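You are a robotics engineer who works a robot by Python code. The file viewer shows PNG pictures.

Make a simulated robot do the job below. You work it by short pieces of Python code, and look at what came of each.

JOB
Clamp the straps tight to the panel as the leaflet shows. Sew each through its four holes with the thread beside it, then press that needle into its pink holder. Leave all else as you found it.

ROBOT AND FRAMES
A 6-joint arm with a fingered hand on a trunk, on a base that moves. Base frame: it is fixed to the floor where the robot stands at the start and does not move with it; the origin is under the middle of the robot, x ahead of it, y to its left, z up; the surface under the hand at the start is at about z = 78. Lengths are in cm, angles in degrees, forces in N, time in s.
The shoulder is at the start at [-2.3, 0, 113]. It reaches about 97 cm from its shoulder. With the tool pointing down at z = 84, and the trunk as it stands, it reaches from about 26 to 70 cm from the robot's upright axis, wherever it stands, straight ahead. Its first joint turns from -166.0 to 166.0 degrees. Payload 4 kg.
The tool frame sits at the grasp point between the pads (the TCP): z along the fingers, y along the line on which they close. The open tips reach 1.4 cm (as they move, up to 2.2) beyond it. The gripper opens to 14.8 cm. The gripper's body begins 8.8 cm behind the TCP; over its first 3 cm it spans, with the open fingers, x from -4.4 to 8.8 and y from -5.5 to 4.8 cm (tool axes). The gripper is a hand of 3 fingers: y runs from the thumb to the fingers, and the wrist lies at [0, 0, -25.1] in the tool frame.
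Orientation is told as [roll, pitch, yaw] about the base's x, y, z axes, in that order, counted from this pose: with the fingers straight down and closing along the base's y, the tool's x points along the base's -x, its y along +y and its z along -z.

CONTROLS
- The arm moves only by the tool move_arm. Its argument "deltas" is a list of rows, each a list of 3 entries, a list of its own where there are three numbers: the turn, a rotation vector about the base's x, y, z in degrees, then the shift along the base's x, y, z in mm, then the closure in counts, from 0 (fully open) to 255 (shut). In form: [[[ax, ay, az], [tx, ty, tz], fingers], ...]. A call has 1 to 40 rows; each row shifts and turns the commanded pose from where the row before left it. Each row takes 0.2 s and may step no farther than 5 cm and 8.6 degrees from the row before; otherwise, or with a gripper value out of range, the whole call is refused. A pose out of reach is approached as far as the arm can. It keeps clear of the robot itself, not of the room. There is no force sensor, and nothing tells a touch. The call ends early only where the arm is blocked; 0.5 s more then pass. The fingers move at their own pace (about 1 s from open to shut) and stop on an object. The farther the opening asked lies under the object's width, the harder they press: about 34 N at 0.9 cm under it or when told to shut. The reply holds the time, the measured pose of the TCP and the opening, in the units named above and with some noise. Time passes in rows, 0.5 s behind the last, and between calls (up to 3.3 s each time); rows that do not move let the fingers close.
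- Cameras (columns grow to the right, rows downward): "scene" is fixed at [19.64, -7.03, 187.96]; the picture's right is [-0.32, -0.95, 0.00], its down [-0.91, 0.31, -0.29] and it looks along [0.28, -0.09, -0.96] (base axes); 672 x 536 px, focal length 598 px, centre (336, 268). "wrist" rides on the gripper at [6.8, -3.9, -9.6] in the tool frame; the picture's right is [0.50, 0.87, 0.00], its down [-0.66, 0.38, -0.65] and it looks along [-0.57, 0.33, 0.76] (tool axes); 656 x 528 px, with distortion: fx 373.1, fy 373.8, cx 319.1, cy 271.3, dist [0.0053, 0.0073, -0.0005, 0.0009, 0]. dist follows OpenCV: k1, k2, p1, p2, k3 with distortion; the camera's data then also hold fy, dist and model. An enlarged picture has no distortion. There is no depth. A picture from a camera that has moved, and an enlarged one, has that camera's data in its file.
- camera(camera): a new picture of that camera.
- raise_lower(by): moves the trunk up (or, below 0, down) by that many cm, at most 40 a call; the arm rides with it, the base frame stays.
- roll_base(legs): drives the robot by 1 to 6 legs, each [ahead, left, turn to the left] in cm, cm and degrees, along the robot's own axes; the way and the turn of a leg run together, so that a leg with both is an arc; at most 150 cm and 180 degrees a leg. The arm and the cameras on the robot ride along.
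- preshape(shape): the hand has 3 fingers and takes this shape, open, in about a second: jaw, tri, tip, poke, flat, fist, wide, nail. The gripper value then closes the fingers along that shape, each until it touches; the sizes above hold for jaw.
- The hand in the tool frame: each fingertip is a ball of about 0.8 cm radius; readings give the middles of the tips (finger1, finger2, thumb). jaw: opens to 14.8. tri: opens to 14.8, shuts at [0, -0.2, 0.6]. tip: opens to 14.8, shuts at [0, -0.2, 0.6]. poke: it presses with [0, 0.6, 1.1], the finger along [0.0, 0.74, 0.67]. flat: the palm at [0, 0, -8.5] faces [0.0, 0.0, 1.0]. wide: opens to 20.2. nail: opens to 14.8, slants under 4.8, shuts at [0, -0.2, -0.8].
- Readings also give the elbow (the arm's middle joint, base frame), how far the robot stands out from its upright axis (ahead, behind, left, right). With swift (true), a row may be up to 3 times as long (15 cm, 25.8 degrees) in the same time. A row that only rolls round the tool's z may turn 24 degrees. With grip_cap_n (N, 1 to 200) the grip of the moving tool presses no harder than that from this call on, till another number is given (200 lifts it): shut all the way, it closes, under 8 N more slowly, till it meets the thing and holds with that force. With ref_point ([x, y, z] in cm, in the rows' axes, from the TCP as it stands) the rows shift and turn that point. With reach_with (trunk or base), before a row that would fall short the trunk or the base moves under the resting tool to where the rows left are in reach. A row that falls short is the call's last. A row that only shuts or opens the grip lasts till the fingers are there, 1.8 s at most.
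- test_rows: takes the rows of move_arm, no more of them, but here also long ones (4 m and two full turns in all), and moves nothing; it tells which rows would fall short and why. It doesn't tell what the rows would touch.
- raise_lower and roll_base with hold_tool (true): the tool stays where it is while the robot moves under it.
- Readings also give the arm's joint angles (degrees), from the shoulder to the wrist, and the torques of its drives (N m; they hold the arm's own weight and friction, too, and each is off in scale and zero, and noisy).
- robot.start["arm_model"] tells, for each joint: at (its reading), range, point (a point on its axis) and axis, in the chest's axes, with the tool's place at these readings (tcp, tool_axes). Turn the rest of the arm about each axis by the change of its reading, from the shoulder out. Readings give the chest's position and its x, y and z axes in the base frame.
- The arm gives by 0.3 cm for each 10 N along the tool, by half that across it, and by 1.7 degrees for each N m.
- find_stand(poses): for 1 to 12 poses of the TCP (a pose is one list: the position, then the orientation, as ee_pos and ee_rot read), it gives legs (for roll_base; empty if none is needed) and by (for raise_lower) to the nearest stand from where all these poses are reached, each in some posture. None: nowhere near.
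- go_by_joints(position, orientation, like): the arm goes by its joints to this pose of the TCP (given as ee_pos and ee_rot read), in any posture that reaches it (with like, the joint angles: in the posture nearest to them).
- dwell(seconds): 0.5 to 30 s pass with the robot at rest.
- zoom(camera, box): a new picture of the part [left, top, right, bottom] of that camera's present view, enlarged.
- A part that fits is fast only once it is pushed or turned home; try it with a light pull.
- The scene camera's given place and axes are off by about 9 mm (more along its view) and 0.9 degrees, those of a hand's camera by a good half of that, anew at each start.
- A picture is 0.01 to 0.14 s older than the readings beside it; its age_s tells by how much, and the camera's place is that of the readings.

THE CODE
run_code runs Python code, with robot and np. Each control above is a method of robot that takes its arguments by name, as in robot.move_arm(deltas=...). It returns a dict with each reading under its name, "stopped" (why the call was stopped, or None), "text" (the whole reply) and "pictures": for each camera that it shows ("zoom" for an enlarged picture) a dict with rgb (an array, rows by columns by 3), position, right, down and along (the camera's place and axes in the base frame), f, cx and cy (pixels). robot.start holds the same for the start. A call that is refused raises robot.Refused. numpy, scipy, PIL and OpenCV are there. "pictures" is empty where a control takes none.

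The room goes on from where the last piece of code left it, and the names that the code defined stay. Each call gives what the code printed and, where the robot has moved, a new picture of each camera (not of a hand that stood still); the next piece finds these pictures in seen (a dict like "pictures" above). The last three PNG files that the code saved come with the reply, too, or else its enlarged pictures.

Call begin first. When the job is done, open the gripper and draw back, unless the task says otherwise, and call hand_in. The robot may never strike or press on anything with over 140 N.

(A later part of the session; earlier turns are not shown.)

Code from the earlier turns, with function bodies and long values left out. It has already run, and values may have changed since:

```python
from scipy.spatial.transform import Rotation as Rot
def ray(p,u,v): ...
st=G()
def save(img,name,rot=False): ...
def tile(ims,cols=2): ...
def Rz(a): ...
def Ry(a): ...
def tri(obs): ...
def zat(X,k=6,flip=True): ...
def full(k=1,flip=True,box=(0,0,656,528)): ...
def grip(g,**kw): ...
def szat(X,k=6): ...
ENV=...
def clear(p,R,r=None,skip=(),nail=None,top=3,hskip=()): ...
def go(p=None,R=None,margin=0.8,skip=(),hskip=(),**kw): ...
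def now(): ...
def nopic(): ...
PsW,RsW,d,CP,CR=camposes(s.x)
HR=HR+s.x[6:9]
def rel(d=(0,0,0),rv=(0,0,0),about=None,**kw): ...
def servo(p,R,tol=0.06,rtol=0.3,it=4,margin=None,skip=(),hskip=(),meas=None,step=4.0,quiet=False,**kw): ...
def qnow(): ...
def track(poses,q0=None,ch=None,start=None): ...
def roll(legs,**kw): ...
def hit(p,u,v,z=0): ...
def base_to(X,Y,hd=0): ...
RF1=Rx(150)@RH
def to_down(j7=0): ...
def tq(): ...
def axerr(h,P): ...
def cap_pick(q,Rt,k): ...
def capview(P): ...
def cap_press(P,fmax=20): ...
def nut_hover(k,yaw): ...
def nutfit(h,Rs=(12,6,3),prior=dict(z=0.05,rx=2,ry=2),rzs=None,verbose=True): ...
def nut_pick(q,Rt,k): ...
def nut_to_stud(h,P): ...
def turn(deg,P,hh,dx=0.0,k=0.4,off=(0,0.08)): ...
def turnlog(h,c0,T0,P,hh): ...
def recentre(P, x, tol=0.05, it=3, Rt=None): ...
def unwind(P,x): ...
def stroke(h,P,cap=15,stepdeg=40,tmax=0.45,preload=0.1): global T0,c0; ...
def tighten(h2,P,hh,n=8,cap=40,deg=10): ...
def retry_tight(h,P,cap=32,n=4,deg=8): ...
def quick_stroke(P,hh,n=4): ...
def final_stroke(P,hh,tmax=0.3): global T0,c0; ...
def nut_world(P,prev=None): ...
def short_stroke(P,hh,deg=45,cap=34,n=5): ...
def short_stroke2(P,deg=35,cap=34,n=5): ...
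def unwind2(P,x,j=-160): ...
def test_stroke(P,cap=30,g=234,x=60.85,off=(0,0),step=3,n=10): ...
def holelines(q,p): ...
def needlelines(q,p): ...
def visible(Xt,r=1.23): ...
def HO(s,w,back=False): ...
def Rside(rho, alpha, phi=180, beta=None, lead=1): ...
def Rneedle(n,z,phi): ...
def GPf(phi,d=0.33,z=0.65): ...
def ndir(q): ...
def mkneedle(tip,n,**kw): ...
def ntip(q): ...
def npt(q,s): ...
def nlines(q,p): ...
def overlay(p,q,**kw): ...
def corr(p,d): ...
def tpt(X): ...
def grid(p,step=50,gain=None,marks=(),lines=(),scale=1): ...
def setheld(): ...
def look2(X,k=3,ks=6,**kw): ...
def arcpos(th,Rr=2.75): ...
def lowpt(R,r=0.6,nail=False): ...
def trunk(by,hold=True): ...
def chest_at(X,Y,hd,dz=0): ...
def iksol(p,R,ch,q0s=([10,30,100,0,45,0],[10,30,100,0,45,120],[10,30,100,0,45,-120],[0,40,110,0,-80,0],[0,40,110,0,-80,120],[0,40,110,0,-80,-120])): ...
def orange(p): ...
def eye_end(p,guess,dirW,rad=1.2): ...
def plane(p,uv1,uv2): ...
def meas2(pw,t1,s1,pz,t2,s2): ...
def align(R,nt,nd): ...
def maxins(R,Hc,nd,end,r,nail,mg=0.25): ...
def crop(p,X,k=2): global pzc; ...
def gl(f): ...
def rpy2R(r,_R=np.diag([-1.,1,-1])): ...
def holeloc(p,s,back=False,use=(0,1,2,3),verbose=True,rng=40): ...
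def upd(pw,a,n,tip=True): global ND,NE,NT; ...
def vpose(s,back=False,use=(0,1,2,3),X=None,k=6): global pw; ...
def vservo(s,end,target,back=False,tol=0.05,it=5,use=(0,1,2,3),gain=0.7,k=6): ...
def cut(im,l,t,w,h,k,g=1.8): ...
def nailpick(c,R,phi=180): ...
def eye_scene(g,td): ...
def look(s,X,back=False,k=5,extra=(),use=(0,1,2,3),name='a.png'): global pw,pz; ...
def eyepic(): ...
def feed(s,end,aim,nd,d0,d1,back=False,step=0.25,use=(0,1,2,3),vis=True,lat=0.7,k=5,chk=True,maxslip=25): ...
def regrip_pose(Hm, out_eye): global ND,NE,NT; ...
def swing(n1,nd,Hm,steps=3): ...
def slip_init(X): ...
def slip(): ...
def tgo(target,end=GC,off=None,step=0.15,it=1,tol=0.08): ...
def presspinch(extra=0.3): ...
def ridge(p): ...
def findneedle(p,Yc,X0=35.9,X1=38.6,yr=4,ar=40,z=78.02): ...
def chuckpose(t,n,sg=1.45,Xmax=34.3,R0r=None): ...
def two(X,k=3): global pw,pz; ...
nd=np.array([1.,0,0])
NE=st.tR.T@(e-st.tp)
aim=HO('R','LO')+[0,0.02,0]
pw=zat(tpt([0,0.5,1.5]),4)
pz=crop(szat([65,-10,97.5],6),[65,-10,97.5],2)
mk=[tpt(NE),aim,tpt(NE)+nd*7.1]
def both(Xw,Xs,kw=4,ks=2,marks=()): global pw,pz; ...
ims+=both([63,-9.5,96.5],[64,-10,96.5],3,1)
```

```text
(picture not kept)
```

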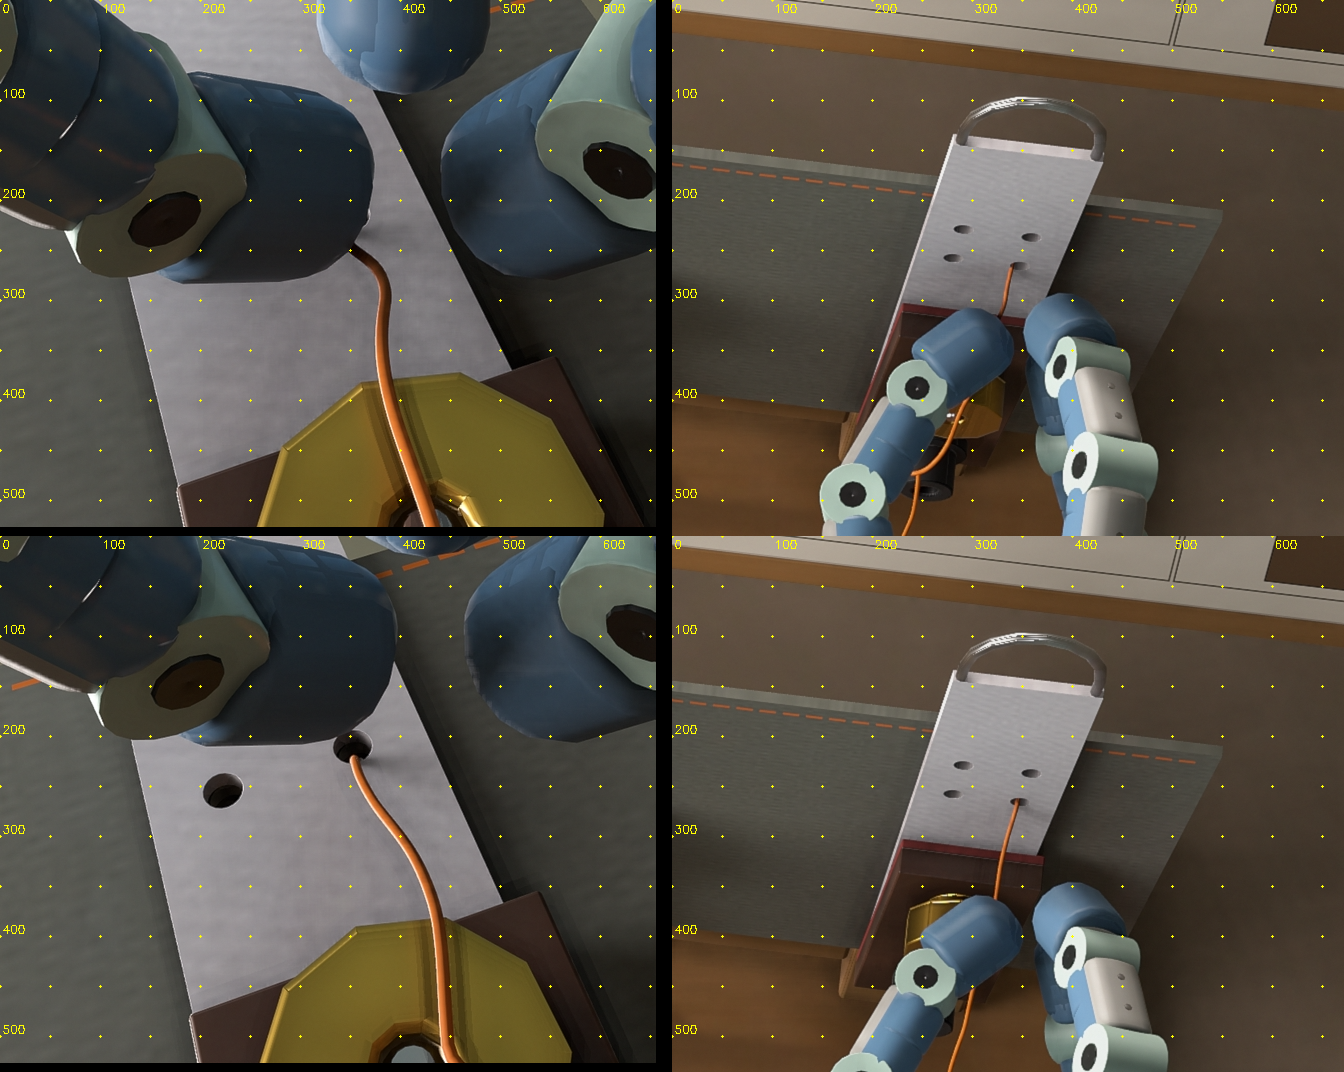

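```python
rel([-4,0,1.0],step=2); go([50,-14,101],quiet=True); grip(200,grip_cap_n=2)
to_down(0)
base_to(10,-14,0); now(); print(st.tp.round(2),qnow())
def Rcam(az,tilt=0,taz=0):
    # tool down, camera at azimuth az; body tilted by tilt toward azimuth taz
    R=Rz(az-60)@Ry(90)@RF1; return Rot.from_rotvec(np.array([-np.sin(np.radians(taz)),np.cos(np.radians(taz)),0])*np.radians(tilt)).as_matrix()@R
Rv=Rcam(-80); print((Rv@CP).round(1)); pv=np.array([67,-19.5,97.]); print(clear(pv,Rv)); track([([58,-21,104],Rv),(pv,Rv)])
```

```text
t 5165.1 W [ 47.93 -16.83 100.18] [ 84.2 -40.9 -83.8] w 3.27 J [0, 32, 134, 0, -81, -41]
t 5167.9 W [ 36.89 -17.55 101.46] [ 16.3  -6.2 -67.9] w 3.29 J [0, 5, 119, 0, 30, -20]
t 5169.2 W [ 29.75 -17.5   98.33] [ -0.5   0.1 -88.1] w 3.29 J [0, 8, 119, 0, 45, 1]
base [  9.22 -14.13   0.  ] 2.0799999999999983 None
[ 47.36 -12.46  98.36] [ -0.2   7.6 119.    0.1  45.3   0.5]
[ 1.  -7.4  9.2]
[(0.99, 'PJ', 'f21'), (2.41, 'GR', 'f21'), (2.95, 'SR', 'f21')]
  q [  10.   17.   93.    2.   61. -169.] min|j6| 46  limit margin 3  minJ2 8 err 0.00
  q [   7.   35.   75.    1.   62. -166.] min|j6| 61  limit margin 4  minJ2 22 err 0.00
at 5175 s; pictures: scene, wrist
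```

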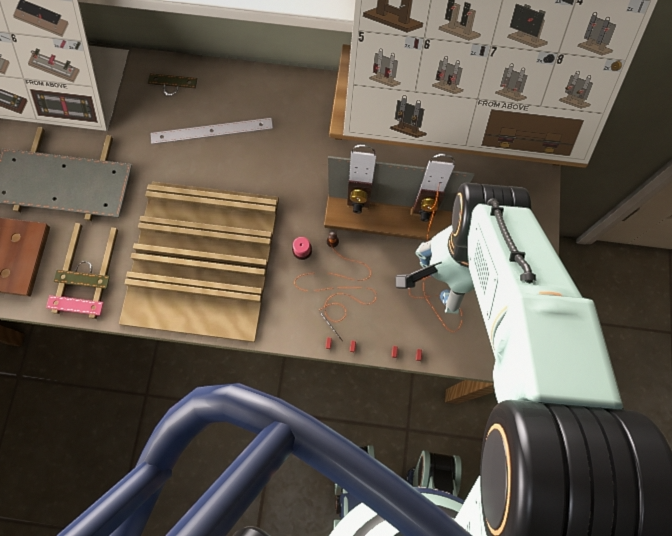

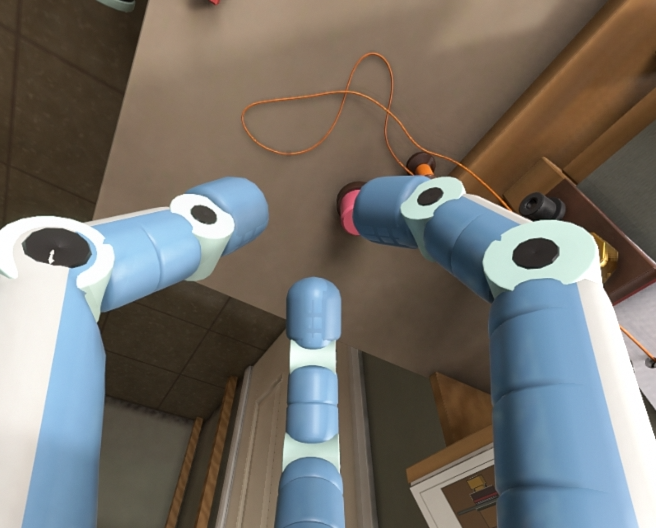

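```python
Rv=Rcam(50); pv=np.array([68.5,-4.5,104.5]); print((Rv@CP).round(1),clear(pv,Rv)); track([([56,-8,110],Rv),([68.5,-4.5,110],Rv),(pv,Rv)])
go([54,-10,110],Rv,quiet=True); go([68.5,-4.5,110],Rv,quiet=True); go(pv,Rv,quiet=True); now()
pw=full(2); nopic(); save(grid(pw,marks=[HO('R','LO',True)]),'a.png')
```

```text
[5.1 5.5 9.2] [(1.05, 'SR', 'f21'), (2.44, 'SL', 'th1'), (2.89, 'PJ', 'f2tip')]
  q [-6. 11. 92. -1. 68. 78.] min|j6| 47  limit margin 30  minJ2 8 err 0.00
  q [-7. 34. 55. -1. 83. 80.] min|j6| 70  limit margin 32  minJ2 15 err 0.00
  q [-7. 35. 62. -1. 75. 80.] min|j6| 75  limit margin 36  minJ2 34 err 0.00
at 5185 s; pictures: scene, wrist, z.png, a.png
```

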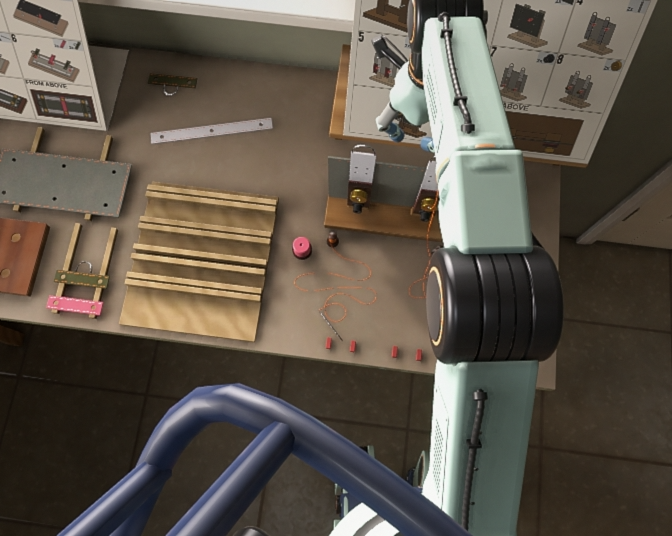

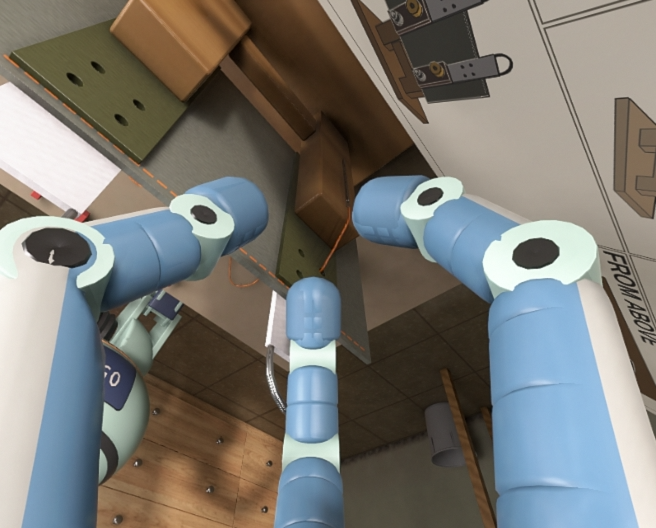

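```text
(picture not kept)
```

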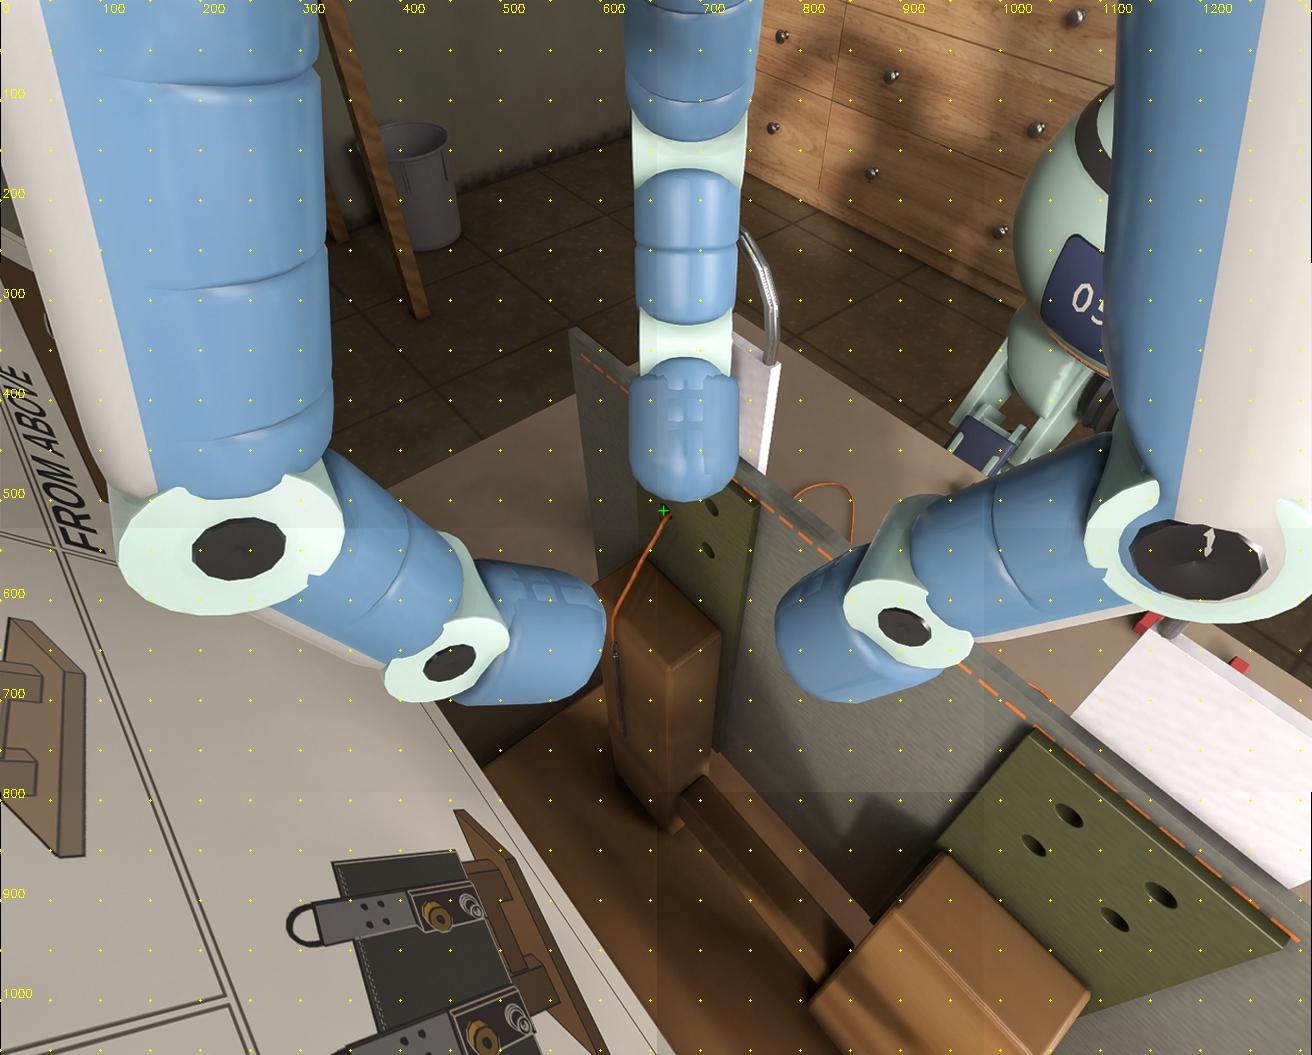

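```python
pA=zat([66,-10.3,96],5)
for tl in (14,17,20,23):
    R_=Rcam(60,tl,0); PP=Rz(210)@np.array([0.4,0,0.6])
    for X,z in((65.9,96.35),(66.1,96.25)):
        p=np.array([X,-10.3,z])-R_@PP; print(tl,X,clear(p,R_,r=1.5),clear(p,R_,r=0.8,top=2))
Rb=Rcam(60,19,0); grip(228,grip_cap_n=3)
p=np.array([66.0,-10.3,96.3])-Rb@PP
go([70.5,-10.3,106],Rb,quiet=True); go(p-Rb[:,2]*3.2+[0.3,0,0],Rb,quiet=True,margin=0.4); now(); print(qnow())
pw=zat([66,-10.3,96],4); mk=[HO('R','LO',True),[67.4,-10.3,95.1],[67.4,-11.35,95.1],[67.4,-7.3,95.1]]
nopic(); save(tile([grid(pA,marks=mk,gain=1.4),grid(pw,marks=mk,gain=1.4)]),'a.png')
```

```text
14 65.9 [(-0.08, 'GR', 'th1'), (-0.03, 'postR', 'f1tip'), (0.11, 'PJ', 'f21')] [(-0.04, 'postR', 'f1tip'), (0.01, 'GR', 'th1')]
14 66.1 [(0.03, 'postR', 'f1tip'), (0.11, 'GR', 'th1'), (0.29, 'PJ', 'f21')] [(-0.14, 'postR', 'f1tip'), (0.21, 'GR', 'th1')]
17 65.9 [(-0.13, 'postR', 'f1tip'), (0.0, 'GR', 'thtip'), (0.3, 'PJ', 'f2tip')] [(-0.11, 'postR', 'f1tip'), (0.24, 'GR', 'th1')]
17 66.1 [(-0.06, 'postR', 'f1tip'), (0.2, 'GR', 'thtip'), (0.5, 'PJ', 'f2tip')] [(-0.21, 'postR', 'f1tip'), (0.44, 'GR', 'th1')]
20 65.9 [(-0.24, 'postR', 'f1tip'), (0.01, 'GR', 'thtip'), (0.31, 'PJ', 'f2tip')] [(-0.18, 'postR', 'f1tip'), (0.34, 'GR', 'f2tip')]
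20 66.1 [(-0.15, 'postR', 'f1tip'), (0.21, 'GR', 'thtip'), (0.51, 'PJ', 'f2tip')] [(-0.28, 'postR', 'f1tip'), (0.54, 'GR', 'f2tip')]
23 65.9 [(-0.34, 'postR', 'f1tip'), (0.02, 'GR', 'thtip'), (0.32, 'PJ', 'f2tip')] [(-0.25, 'postR', 'f1tip'), (0.34, 'GR', 'f2tip')]
23 66.1 [(-0.23, 'postR', 'f1tip'), (0.22, 'GR', 'thtip'), (0.52, 'PJ', 'f2tip')] [(-0.35, 'postR', 'f1tip'), (0.54, 'GR', 'f2tip')]
Traceback (most recent call last):
  File "code30", line 49, in go
    return mv(p,R,**kw)
  File "code12", line 3, in mv
    return move(None if pW is None else w2b(pW), None if RWt is None else RW@RWt, **kw)
  File "code6", line 18, in move
    r=send(rows_to(st.p,st.R,p,R,g,step,astep,n),**kw)
  File "code18", line 11, in send
    if 'every row is in reach' not in t: raise RuntimeError(t)
                                         ^^^^^^^^^^^^^^^^^^^^^
RuntimeError: would fall short: row 3 (row 3: the arm is stretched; short by 1.6 cm and 6.0 degrees; the last pose is in reach with the trunk moved by 5.0 cm; with reach_with the robot looks for a place from which the rows are in reach)
fingertips at the last pose, as now bent (base frame): [[60.1, -40.8, 104.9], [57.4, -41.1, 105.6], [58.6, -38.6, 105.6]]
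at 5190 s; pictures: scene, wrist, 7503_zoom.png
```

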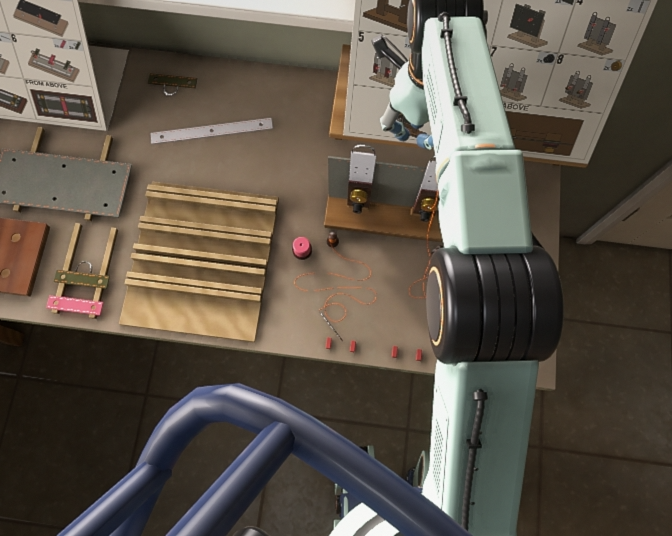

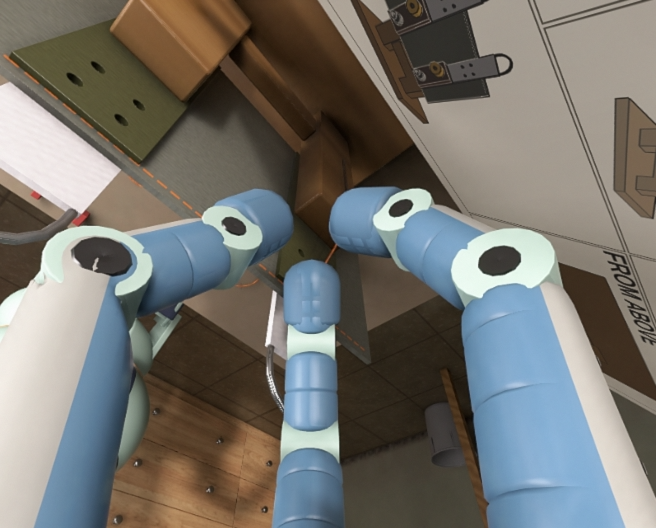

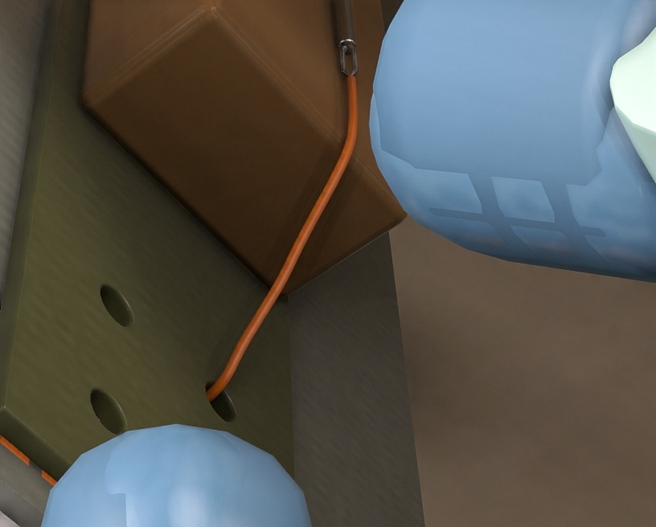

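```python
go([69,-4.5,109],quiet=True)
trunk(5)
roll([[5,3,0]],hold_tool=True); print(st.tp.round(2),st.last['stands out'])
Rb=Rcam(60,17,0); p=np.array([66.0,-10.3,96.3])-Rb@PP
track([([70.5,-10.3,106],Rb),(p,Rb)])
go([70.5,-10.3,106],Rb,quiet=True); go(p-Rb[:,2]*3.2+[0.3,0,0],Rb,quiet=True,margin=0.4); now(); print(qnow())
pw=zat([66,-10.3,96],4); mk=[HO('R','LO',True),[67.4,-10.3,95.1],[67.4,-11.35,95.1],[67.4,-7.3,95.1]]
nopic(); save(tile([grid(pA,marks=mk,gain=1.4),grid(pw,marks=mk,gain=1.4)]),'a.png')
```

```text
trunk None [-30.5, 1.2] [ 68.83  -4.42 108.94] [-7.2, 35.7, 0.0, 67.3, -0.7, 71.5, 79.4]
base [ 14.52 -10.69   0.  ] 1.879999999999999 None
[ 69.06  -4.61 109.02] [62.5, 26.0, 35.7, 26.0]
  q [ 1. 44. 59.  0. 89. 61.] min|j6| 71  limit margin 26  minJ2 31 err 0.00
  q [ 1. 43. 77.  0. 72. 61.] min|j6| 72  limit margin 31  minJ2 42 err 0.00
[ 1.7 42.4 72.4  0.3 76.7 60.2]
at 5204 s; pictures: scene, wrist, z.png, a.png
```

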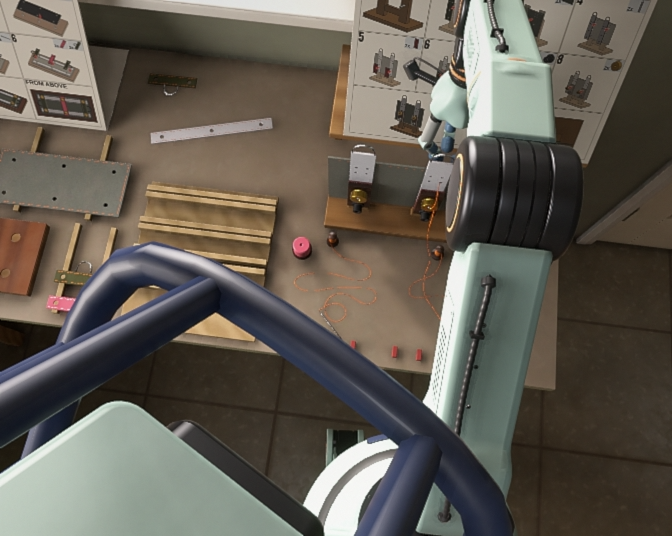

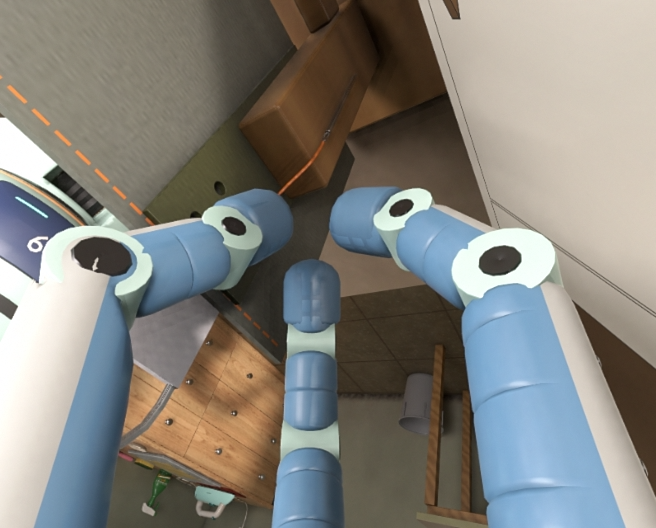

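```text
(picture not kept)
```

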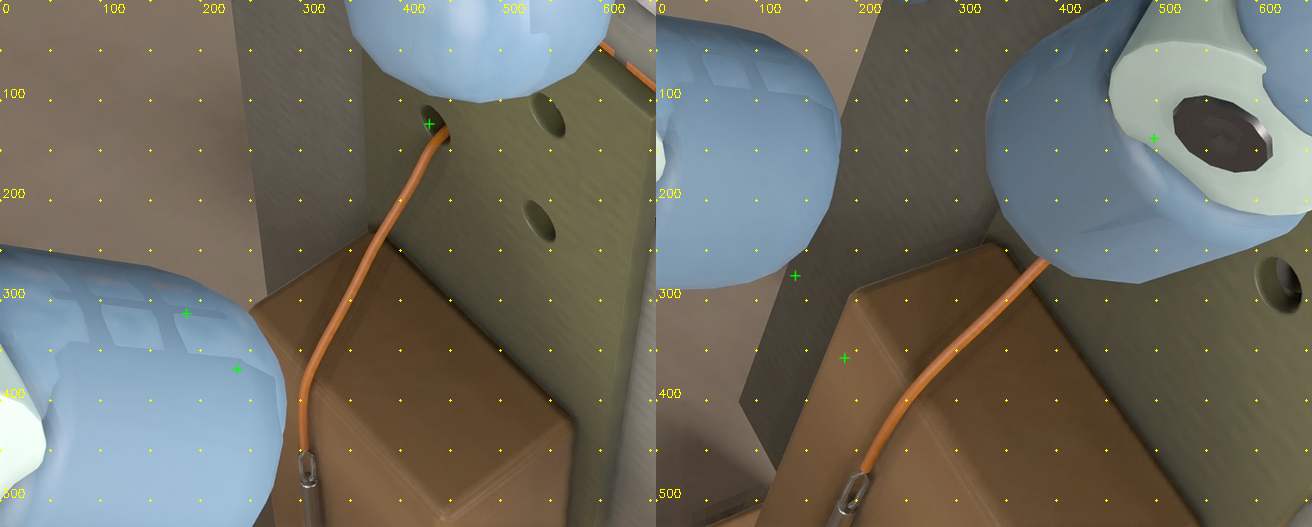

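```python
for nm,a,b in (('back right',(249,314),(196,292)),('front right',(372,230),(337,243)),('eye',(307,452),(210,471)),('edge',(310,378),(256,398))):
    x,er=tri([(pA,*a),(pw,*b)]); print(nm,x.round(2),er)
def epi(p1,uv,p2,curve):
    c=np.array(curve,float); s=np.linspace(0,len(c)-1,200); C=np.c_[np.interp(s,range(len(c)),c[:,0]),np.interp(s,range(len(c)),c[:,1])]
    r=[tri([(p1,*uv),(p2,*q)]) for q in C]; i=int(np.argmin([x[1][0] for x in r])); return r[i]
cv=[(444,130),(430,148),(400,203),(370,258),(340,318),(310,378),(304,415),(307,452)]
for uv in ((390,263),(345,307),(300,350),(256,398)): print(epi(pw,uv,pA,cv))
for uv in cv[:5]:
    o,d=ray(pA,*uv); print((o+d*(-10.15-o[1])/d[1]).round(2))
print(hit(pA,445,516,94.6),hit(pA,573,422,94.6))
```

```text
back right [ 66.62 -11.21  94.57] [0.026, 0.026]
front right [ 64.58 -11.3   94.46] [0.002, 0.002]
eye [66.81 -9.88 93.17] [0.023, 0.023]
edge [66.64 -9.91 94.56] [0.031, 0.031]
(array([65.534, -9.951, 96.241]), [0.003, 0.003])
(array([65.932, -9.915, 95.733]), [0.001, 0.001])
(array([66.26 , -9.941, 95.126]), [0.004, 0.004])
(array([66.688, -9.861, 94.609]), [0.002, 0.002])
[ 64.33 -10.15  97.29]
[ 64.54 -10.15  97.12]
[ 65.   -10.15  96.47]
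[ 65.48 -10.15  95.8 ]
[ 65.97 -10.15  95.01]
[66.577 -7.429 94.6  ] [64.602 -7.417 94.6  ]
at 5204 s; pictures: none, as the robot has not moved
```

```python
ENV['postR']=([64.33,-11.3,79],[66.65,-7.4,94.6]); ENV['postL']=([64.33,0.68,79],[66.65,4.6,94.6])
grip(231,grip_cap_n=3)
Rb=Rcam(60,19,0); P0=np.array([65.98,-9.92,95.72]); p=P0-Rb@PP; print(clear(p,Rb,r=1.42,top=4),clear(p,Rb,r=0.8,top=2))
servo(p-Rb[:,2]*1.6+[0.15,0,0],Rb,tol=0.1,it=2,step=0.7); servo(p,Rb,tol=0.07,it=3,step=0.3)
pw=zat(P0,4); nopic(); save(grid(pw,marks=[P0,tpt(PP),[66.66,-9.9,94.6],[66.62,-11.21,94.57]],gain=1.4),'a.png'); print(st.tips.tolist())
```

```text
[(0.13, 'GR', 'f2tip'), (0.3, 'postR', 'thtip'), (0.43, 'PJ', 'f2tip'), (0.73, 'SR', 'thtip')] [(-0.02, 'postR', 'f1tip'), (0.42, 'GR', 'f2tip')]
servo 2 at [67.28 -9.71 97.77] err [-0.05 -0.21 -0.1 ] [ 0.21  0.25 -0.09] w 1.33
servo 3 at [66.51 -9.87 96.32] err [ 0.04 -0.05 -0.16] [ 0.2   0.32 -0.09] w 1.33
[[1.27, 0.88, 0.53], [-1.33, 0.8, 0.66], [-0.01, -1.54, 0.63]]
at 5217 s; pictures: scene, wrist, z.png, a.png
```

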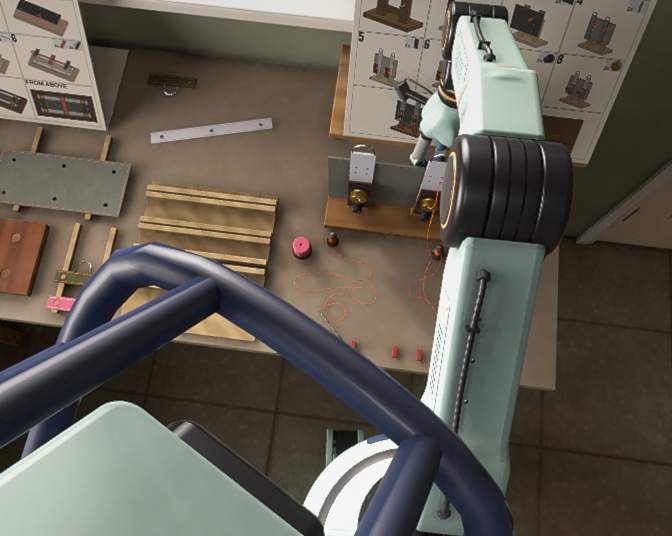

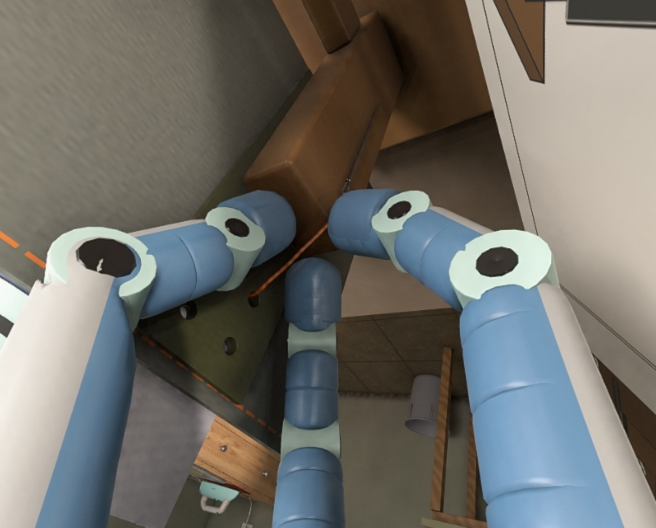

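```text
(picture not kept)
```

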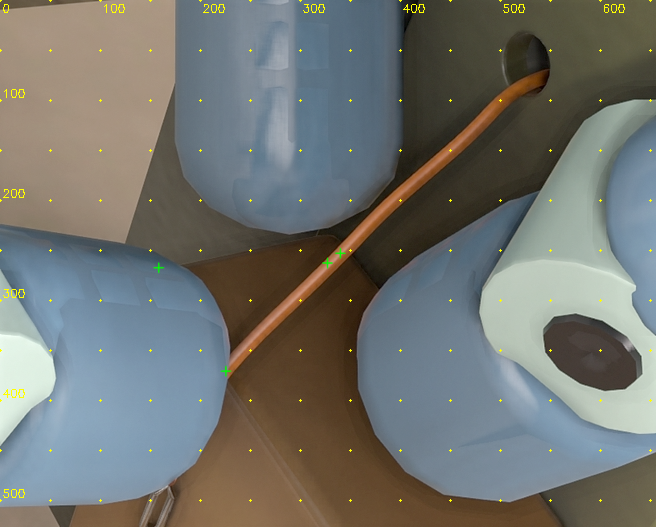

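```python
rel([0,0,-0.08],step=0.1)
grip(255,grip_cap_n=4); robot.dwell(seconds=0.7); now(); print(st.tips.tolist()); a=grid(zat(P0,3),gain=1.4)
rel(-Rb[:,2]*1.5+[0.3,0,0],step=0.2); now(); b=grid(zat(P0,2.5),gain=1.4)
nopic(); save(tile([a,b]),'a.png')
```

```text
[[0.62, 0.25, 0.8], [-0.35, 0.29, 0.83], [0.03, -0.45, 0.65]]
at 5226 s; pictures: scene, wrist, z.png, a.png
```

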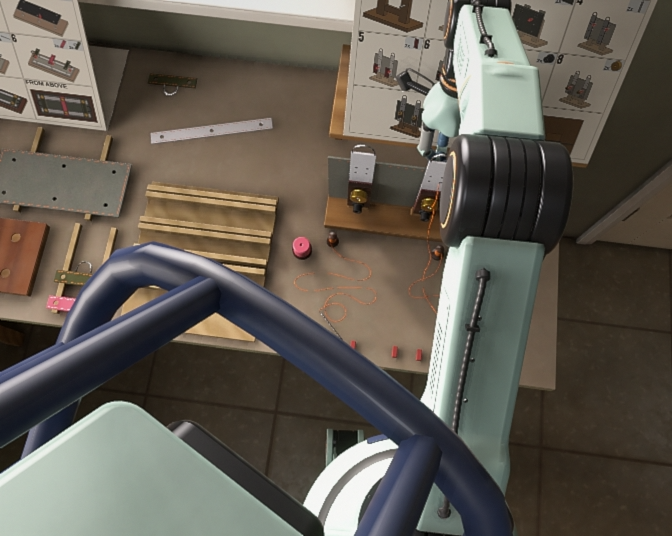

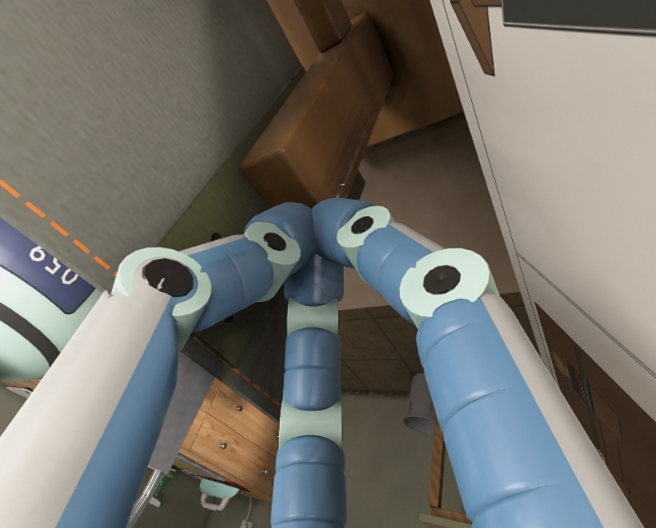

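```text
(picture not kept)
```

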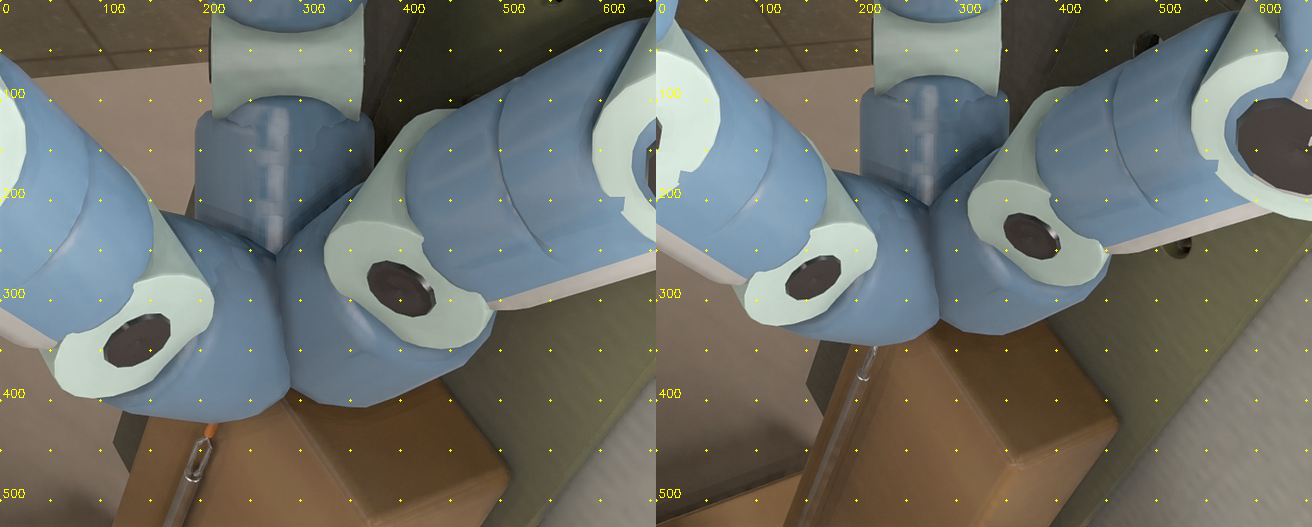

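```python
ims=[]
def shot(X=(55,-13,82),k=3): return grid(szat(X,k))
go([69,-10.3,100],Rcam(60,12,0),quiet=True,step=0.4,margin=0.2); now(); ims.append(grid(full(1)))
go([69.5,-14,105],Rcam(60,0,0),quiet=True,step=0.6,margin=0.2); now(); ims.append(grid(full(1)))
go([69.5,-22,106],quiet=True,step=0.7); now(); ims.append(grid(full(1))); ims.append(shot())
nopic(); save(tile(ims),'a.png')
```

```text
at 5240 s; pictures: scene, wrist, z.png, a.png
```

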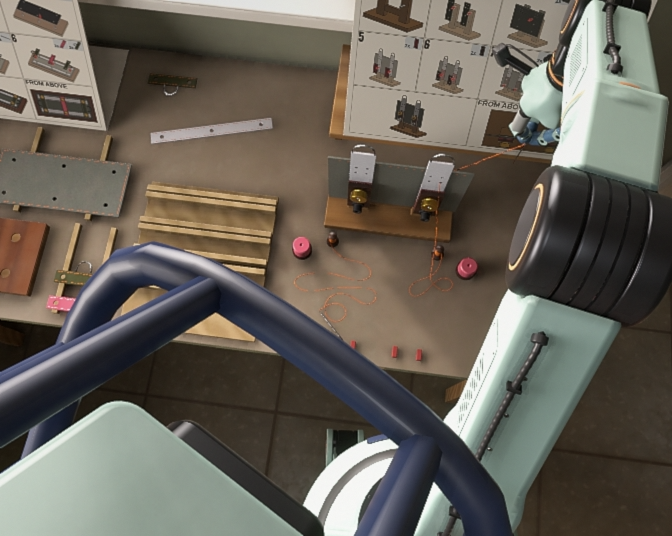

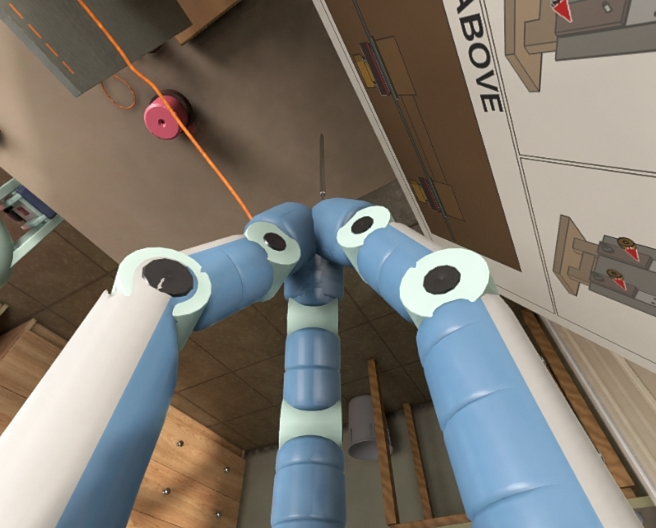

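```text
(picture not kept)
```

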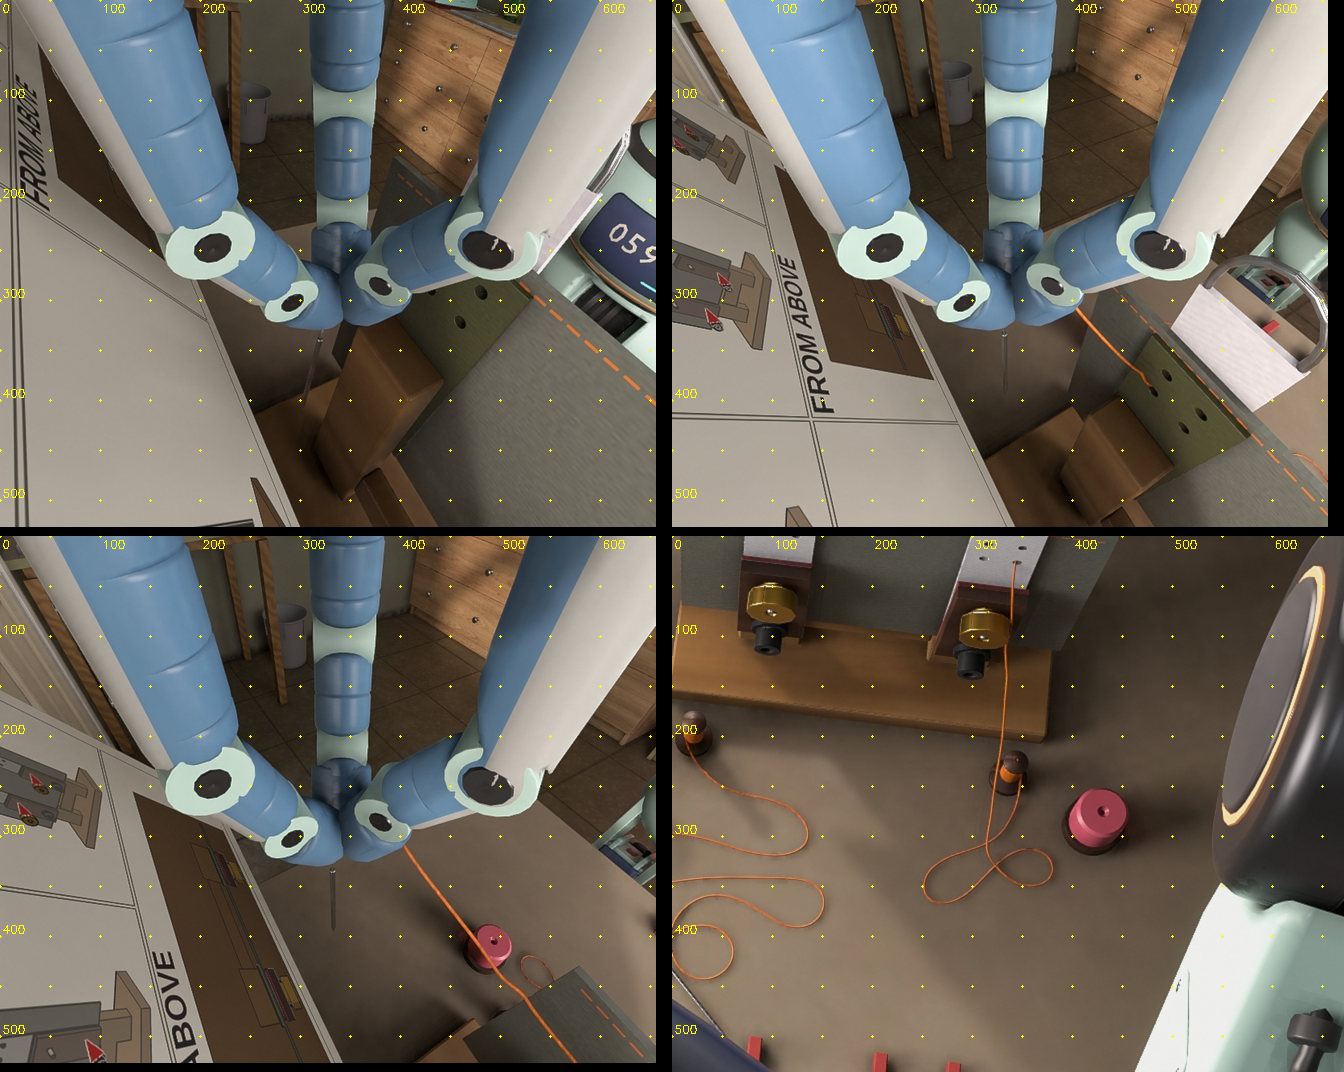

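```python
ims=[]
go([68.5,-27,111],quiet=True,step=0.7); ims.append(shot())
go([68,-31,116],quiet=True,step=0.7); now(); ims.append(shot()); ims.append(grid(full(1)))
go([62,-31,106],Rcam(100),quiet=True,step=1.2); go([55.4,-24,99],Rcam(100),quiet=True,step=1.0); now(); ims.append(grid(full(1)))
nopic(); save(tile(ims),'a.png'); print(qnow())
```

```text
[ 19.7  19.7 115.1   3.   40.2   0.5]
at 5256 s; pictures: scene, wrist, z.png, a.png
```

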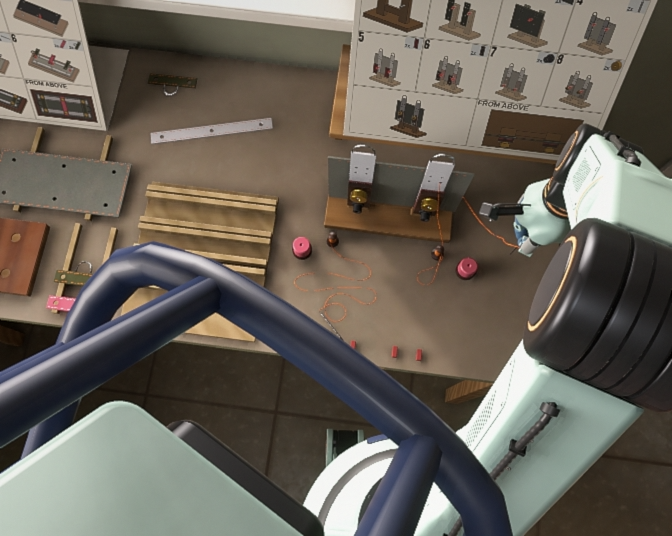

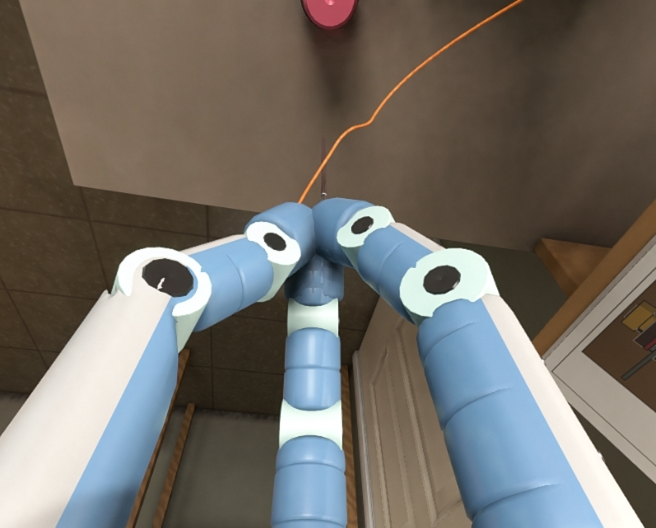

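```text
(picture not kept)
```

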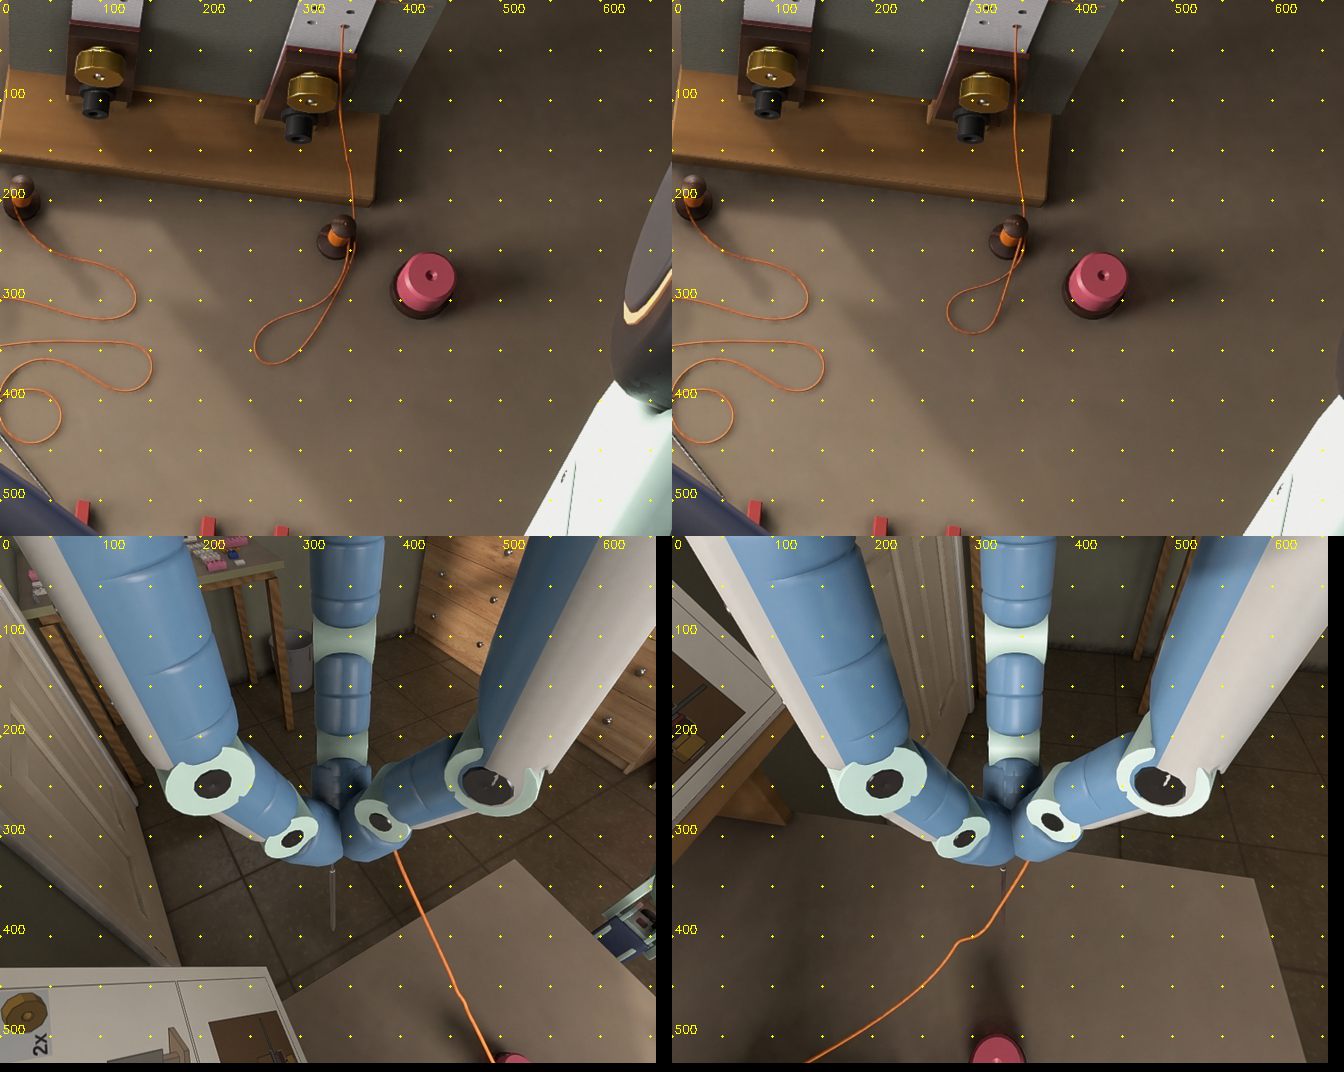

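```python
Rh=Rcam(110)
go([55.2,-19.2,94.5],Rh,quiet=True,step=0.8); robot.dwell(seconds=1.5); now()
X=HR+[0,0,2]; pw=zat(X,5); pz=crop(szat(X,6),X,2)
nopic(); save(tile([grid(pw,gain=1.3),grid(pz,gain=1.3)]),'a.png'); print(st.tp)
```

```text
[ 55.228 -19.301  94.486]
at 5264 s; pictures: scene, wrist, z.png, a.png
```

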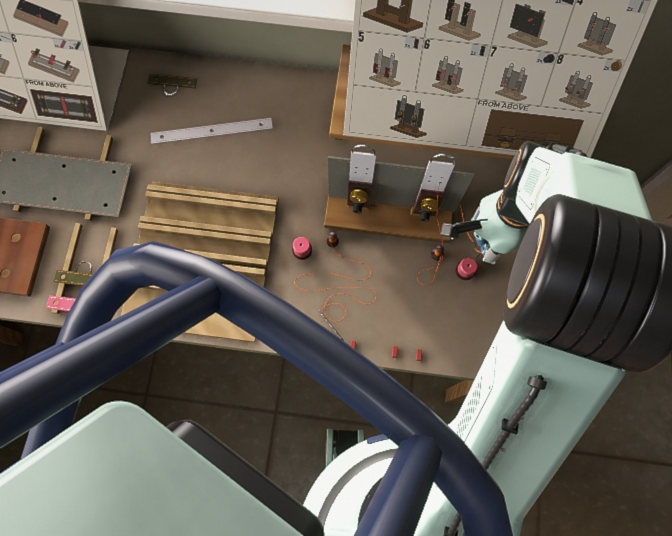

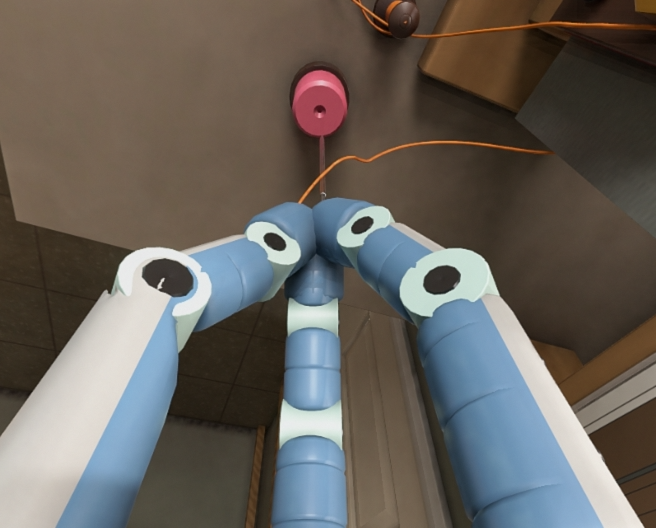

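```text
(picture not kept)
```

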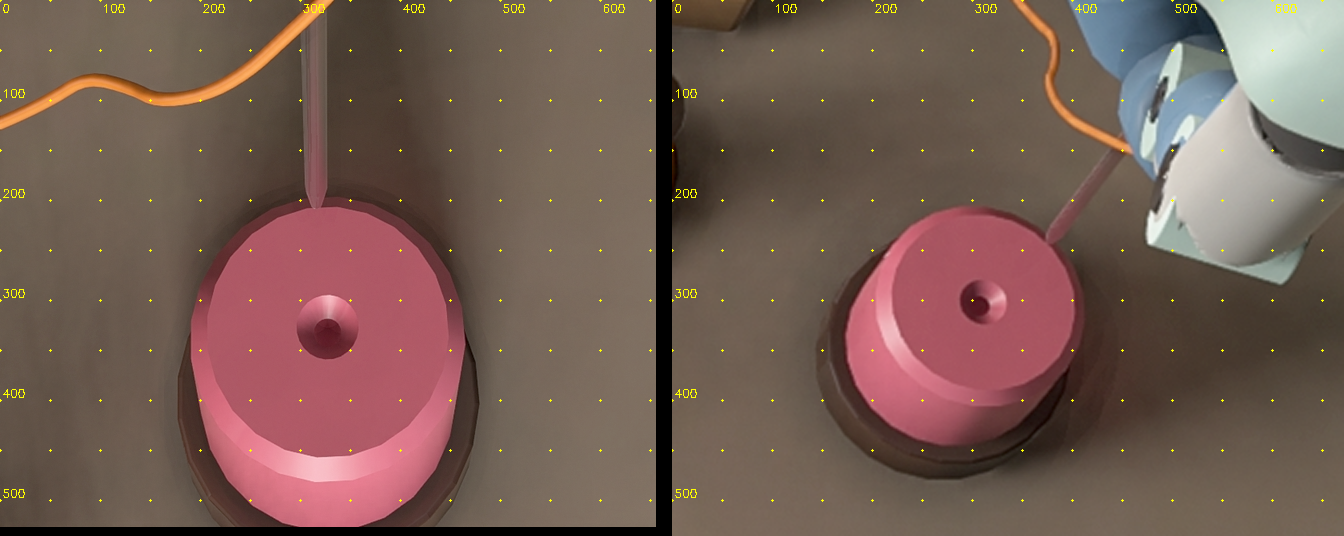

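```python
def hang_step(tw,ts,hw,hs,above):
    t,er=tri([(pw,*tw),(pz,*ts)]); h,er2=tri([(pw,*hw),(pz,*hs)]); d=h-t; print('tip',t.round(2),er,'hole',h.round(2),er2,'d',d.round(2),'tip-TCP',(t-st.tp).round(2))
    rel([d[0],d[1],0],step=0.2); rel([0,0,d[2]+above],step=0.3); robot.dwell(seconds=1.0); now(); return h
def hang_look(X):
    global pw,pz
    pw=zat(X,6); pz=crop(szat(X,6),X,3); nopic(); save(tile([grid(pw,gain=1.3),grid(pz,gain=1.3)]),'a.png')
h=hang_step((316,211),(377,241),(327,327),(311,302),0.7); hang_look(HR+[0,0,0.6]); print(st.tp)
```

```text
tip [ 55.7  -19.25  83.93] [0.074, 0.074] hole [ 55.41 -18.82  81.6 ] [0.032, 0.032] d [-0.29  0.42 -2.33] tip-TCP [  0.47   0.05 -10.56]
[ 54.768 -18.791  92.835]
at 5272 s; pictures: scene, wrist, z.png, a.png
```

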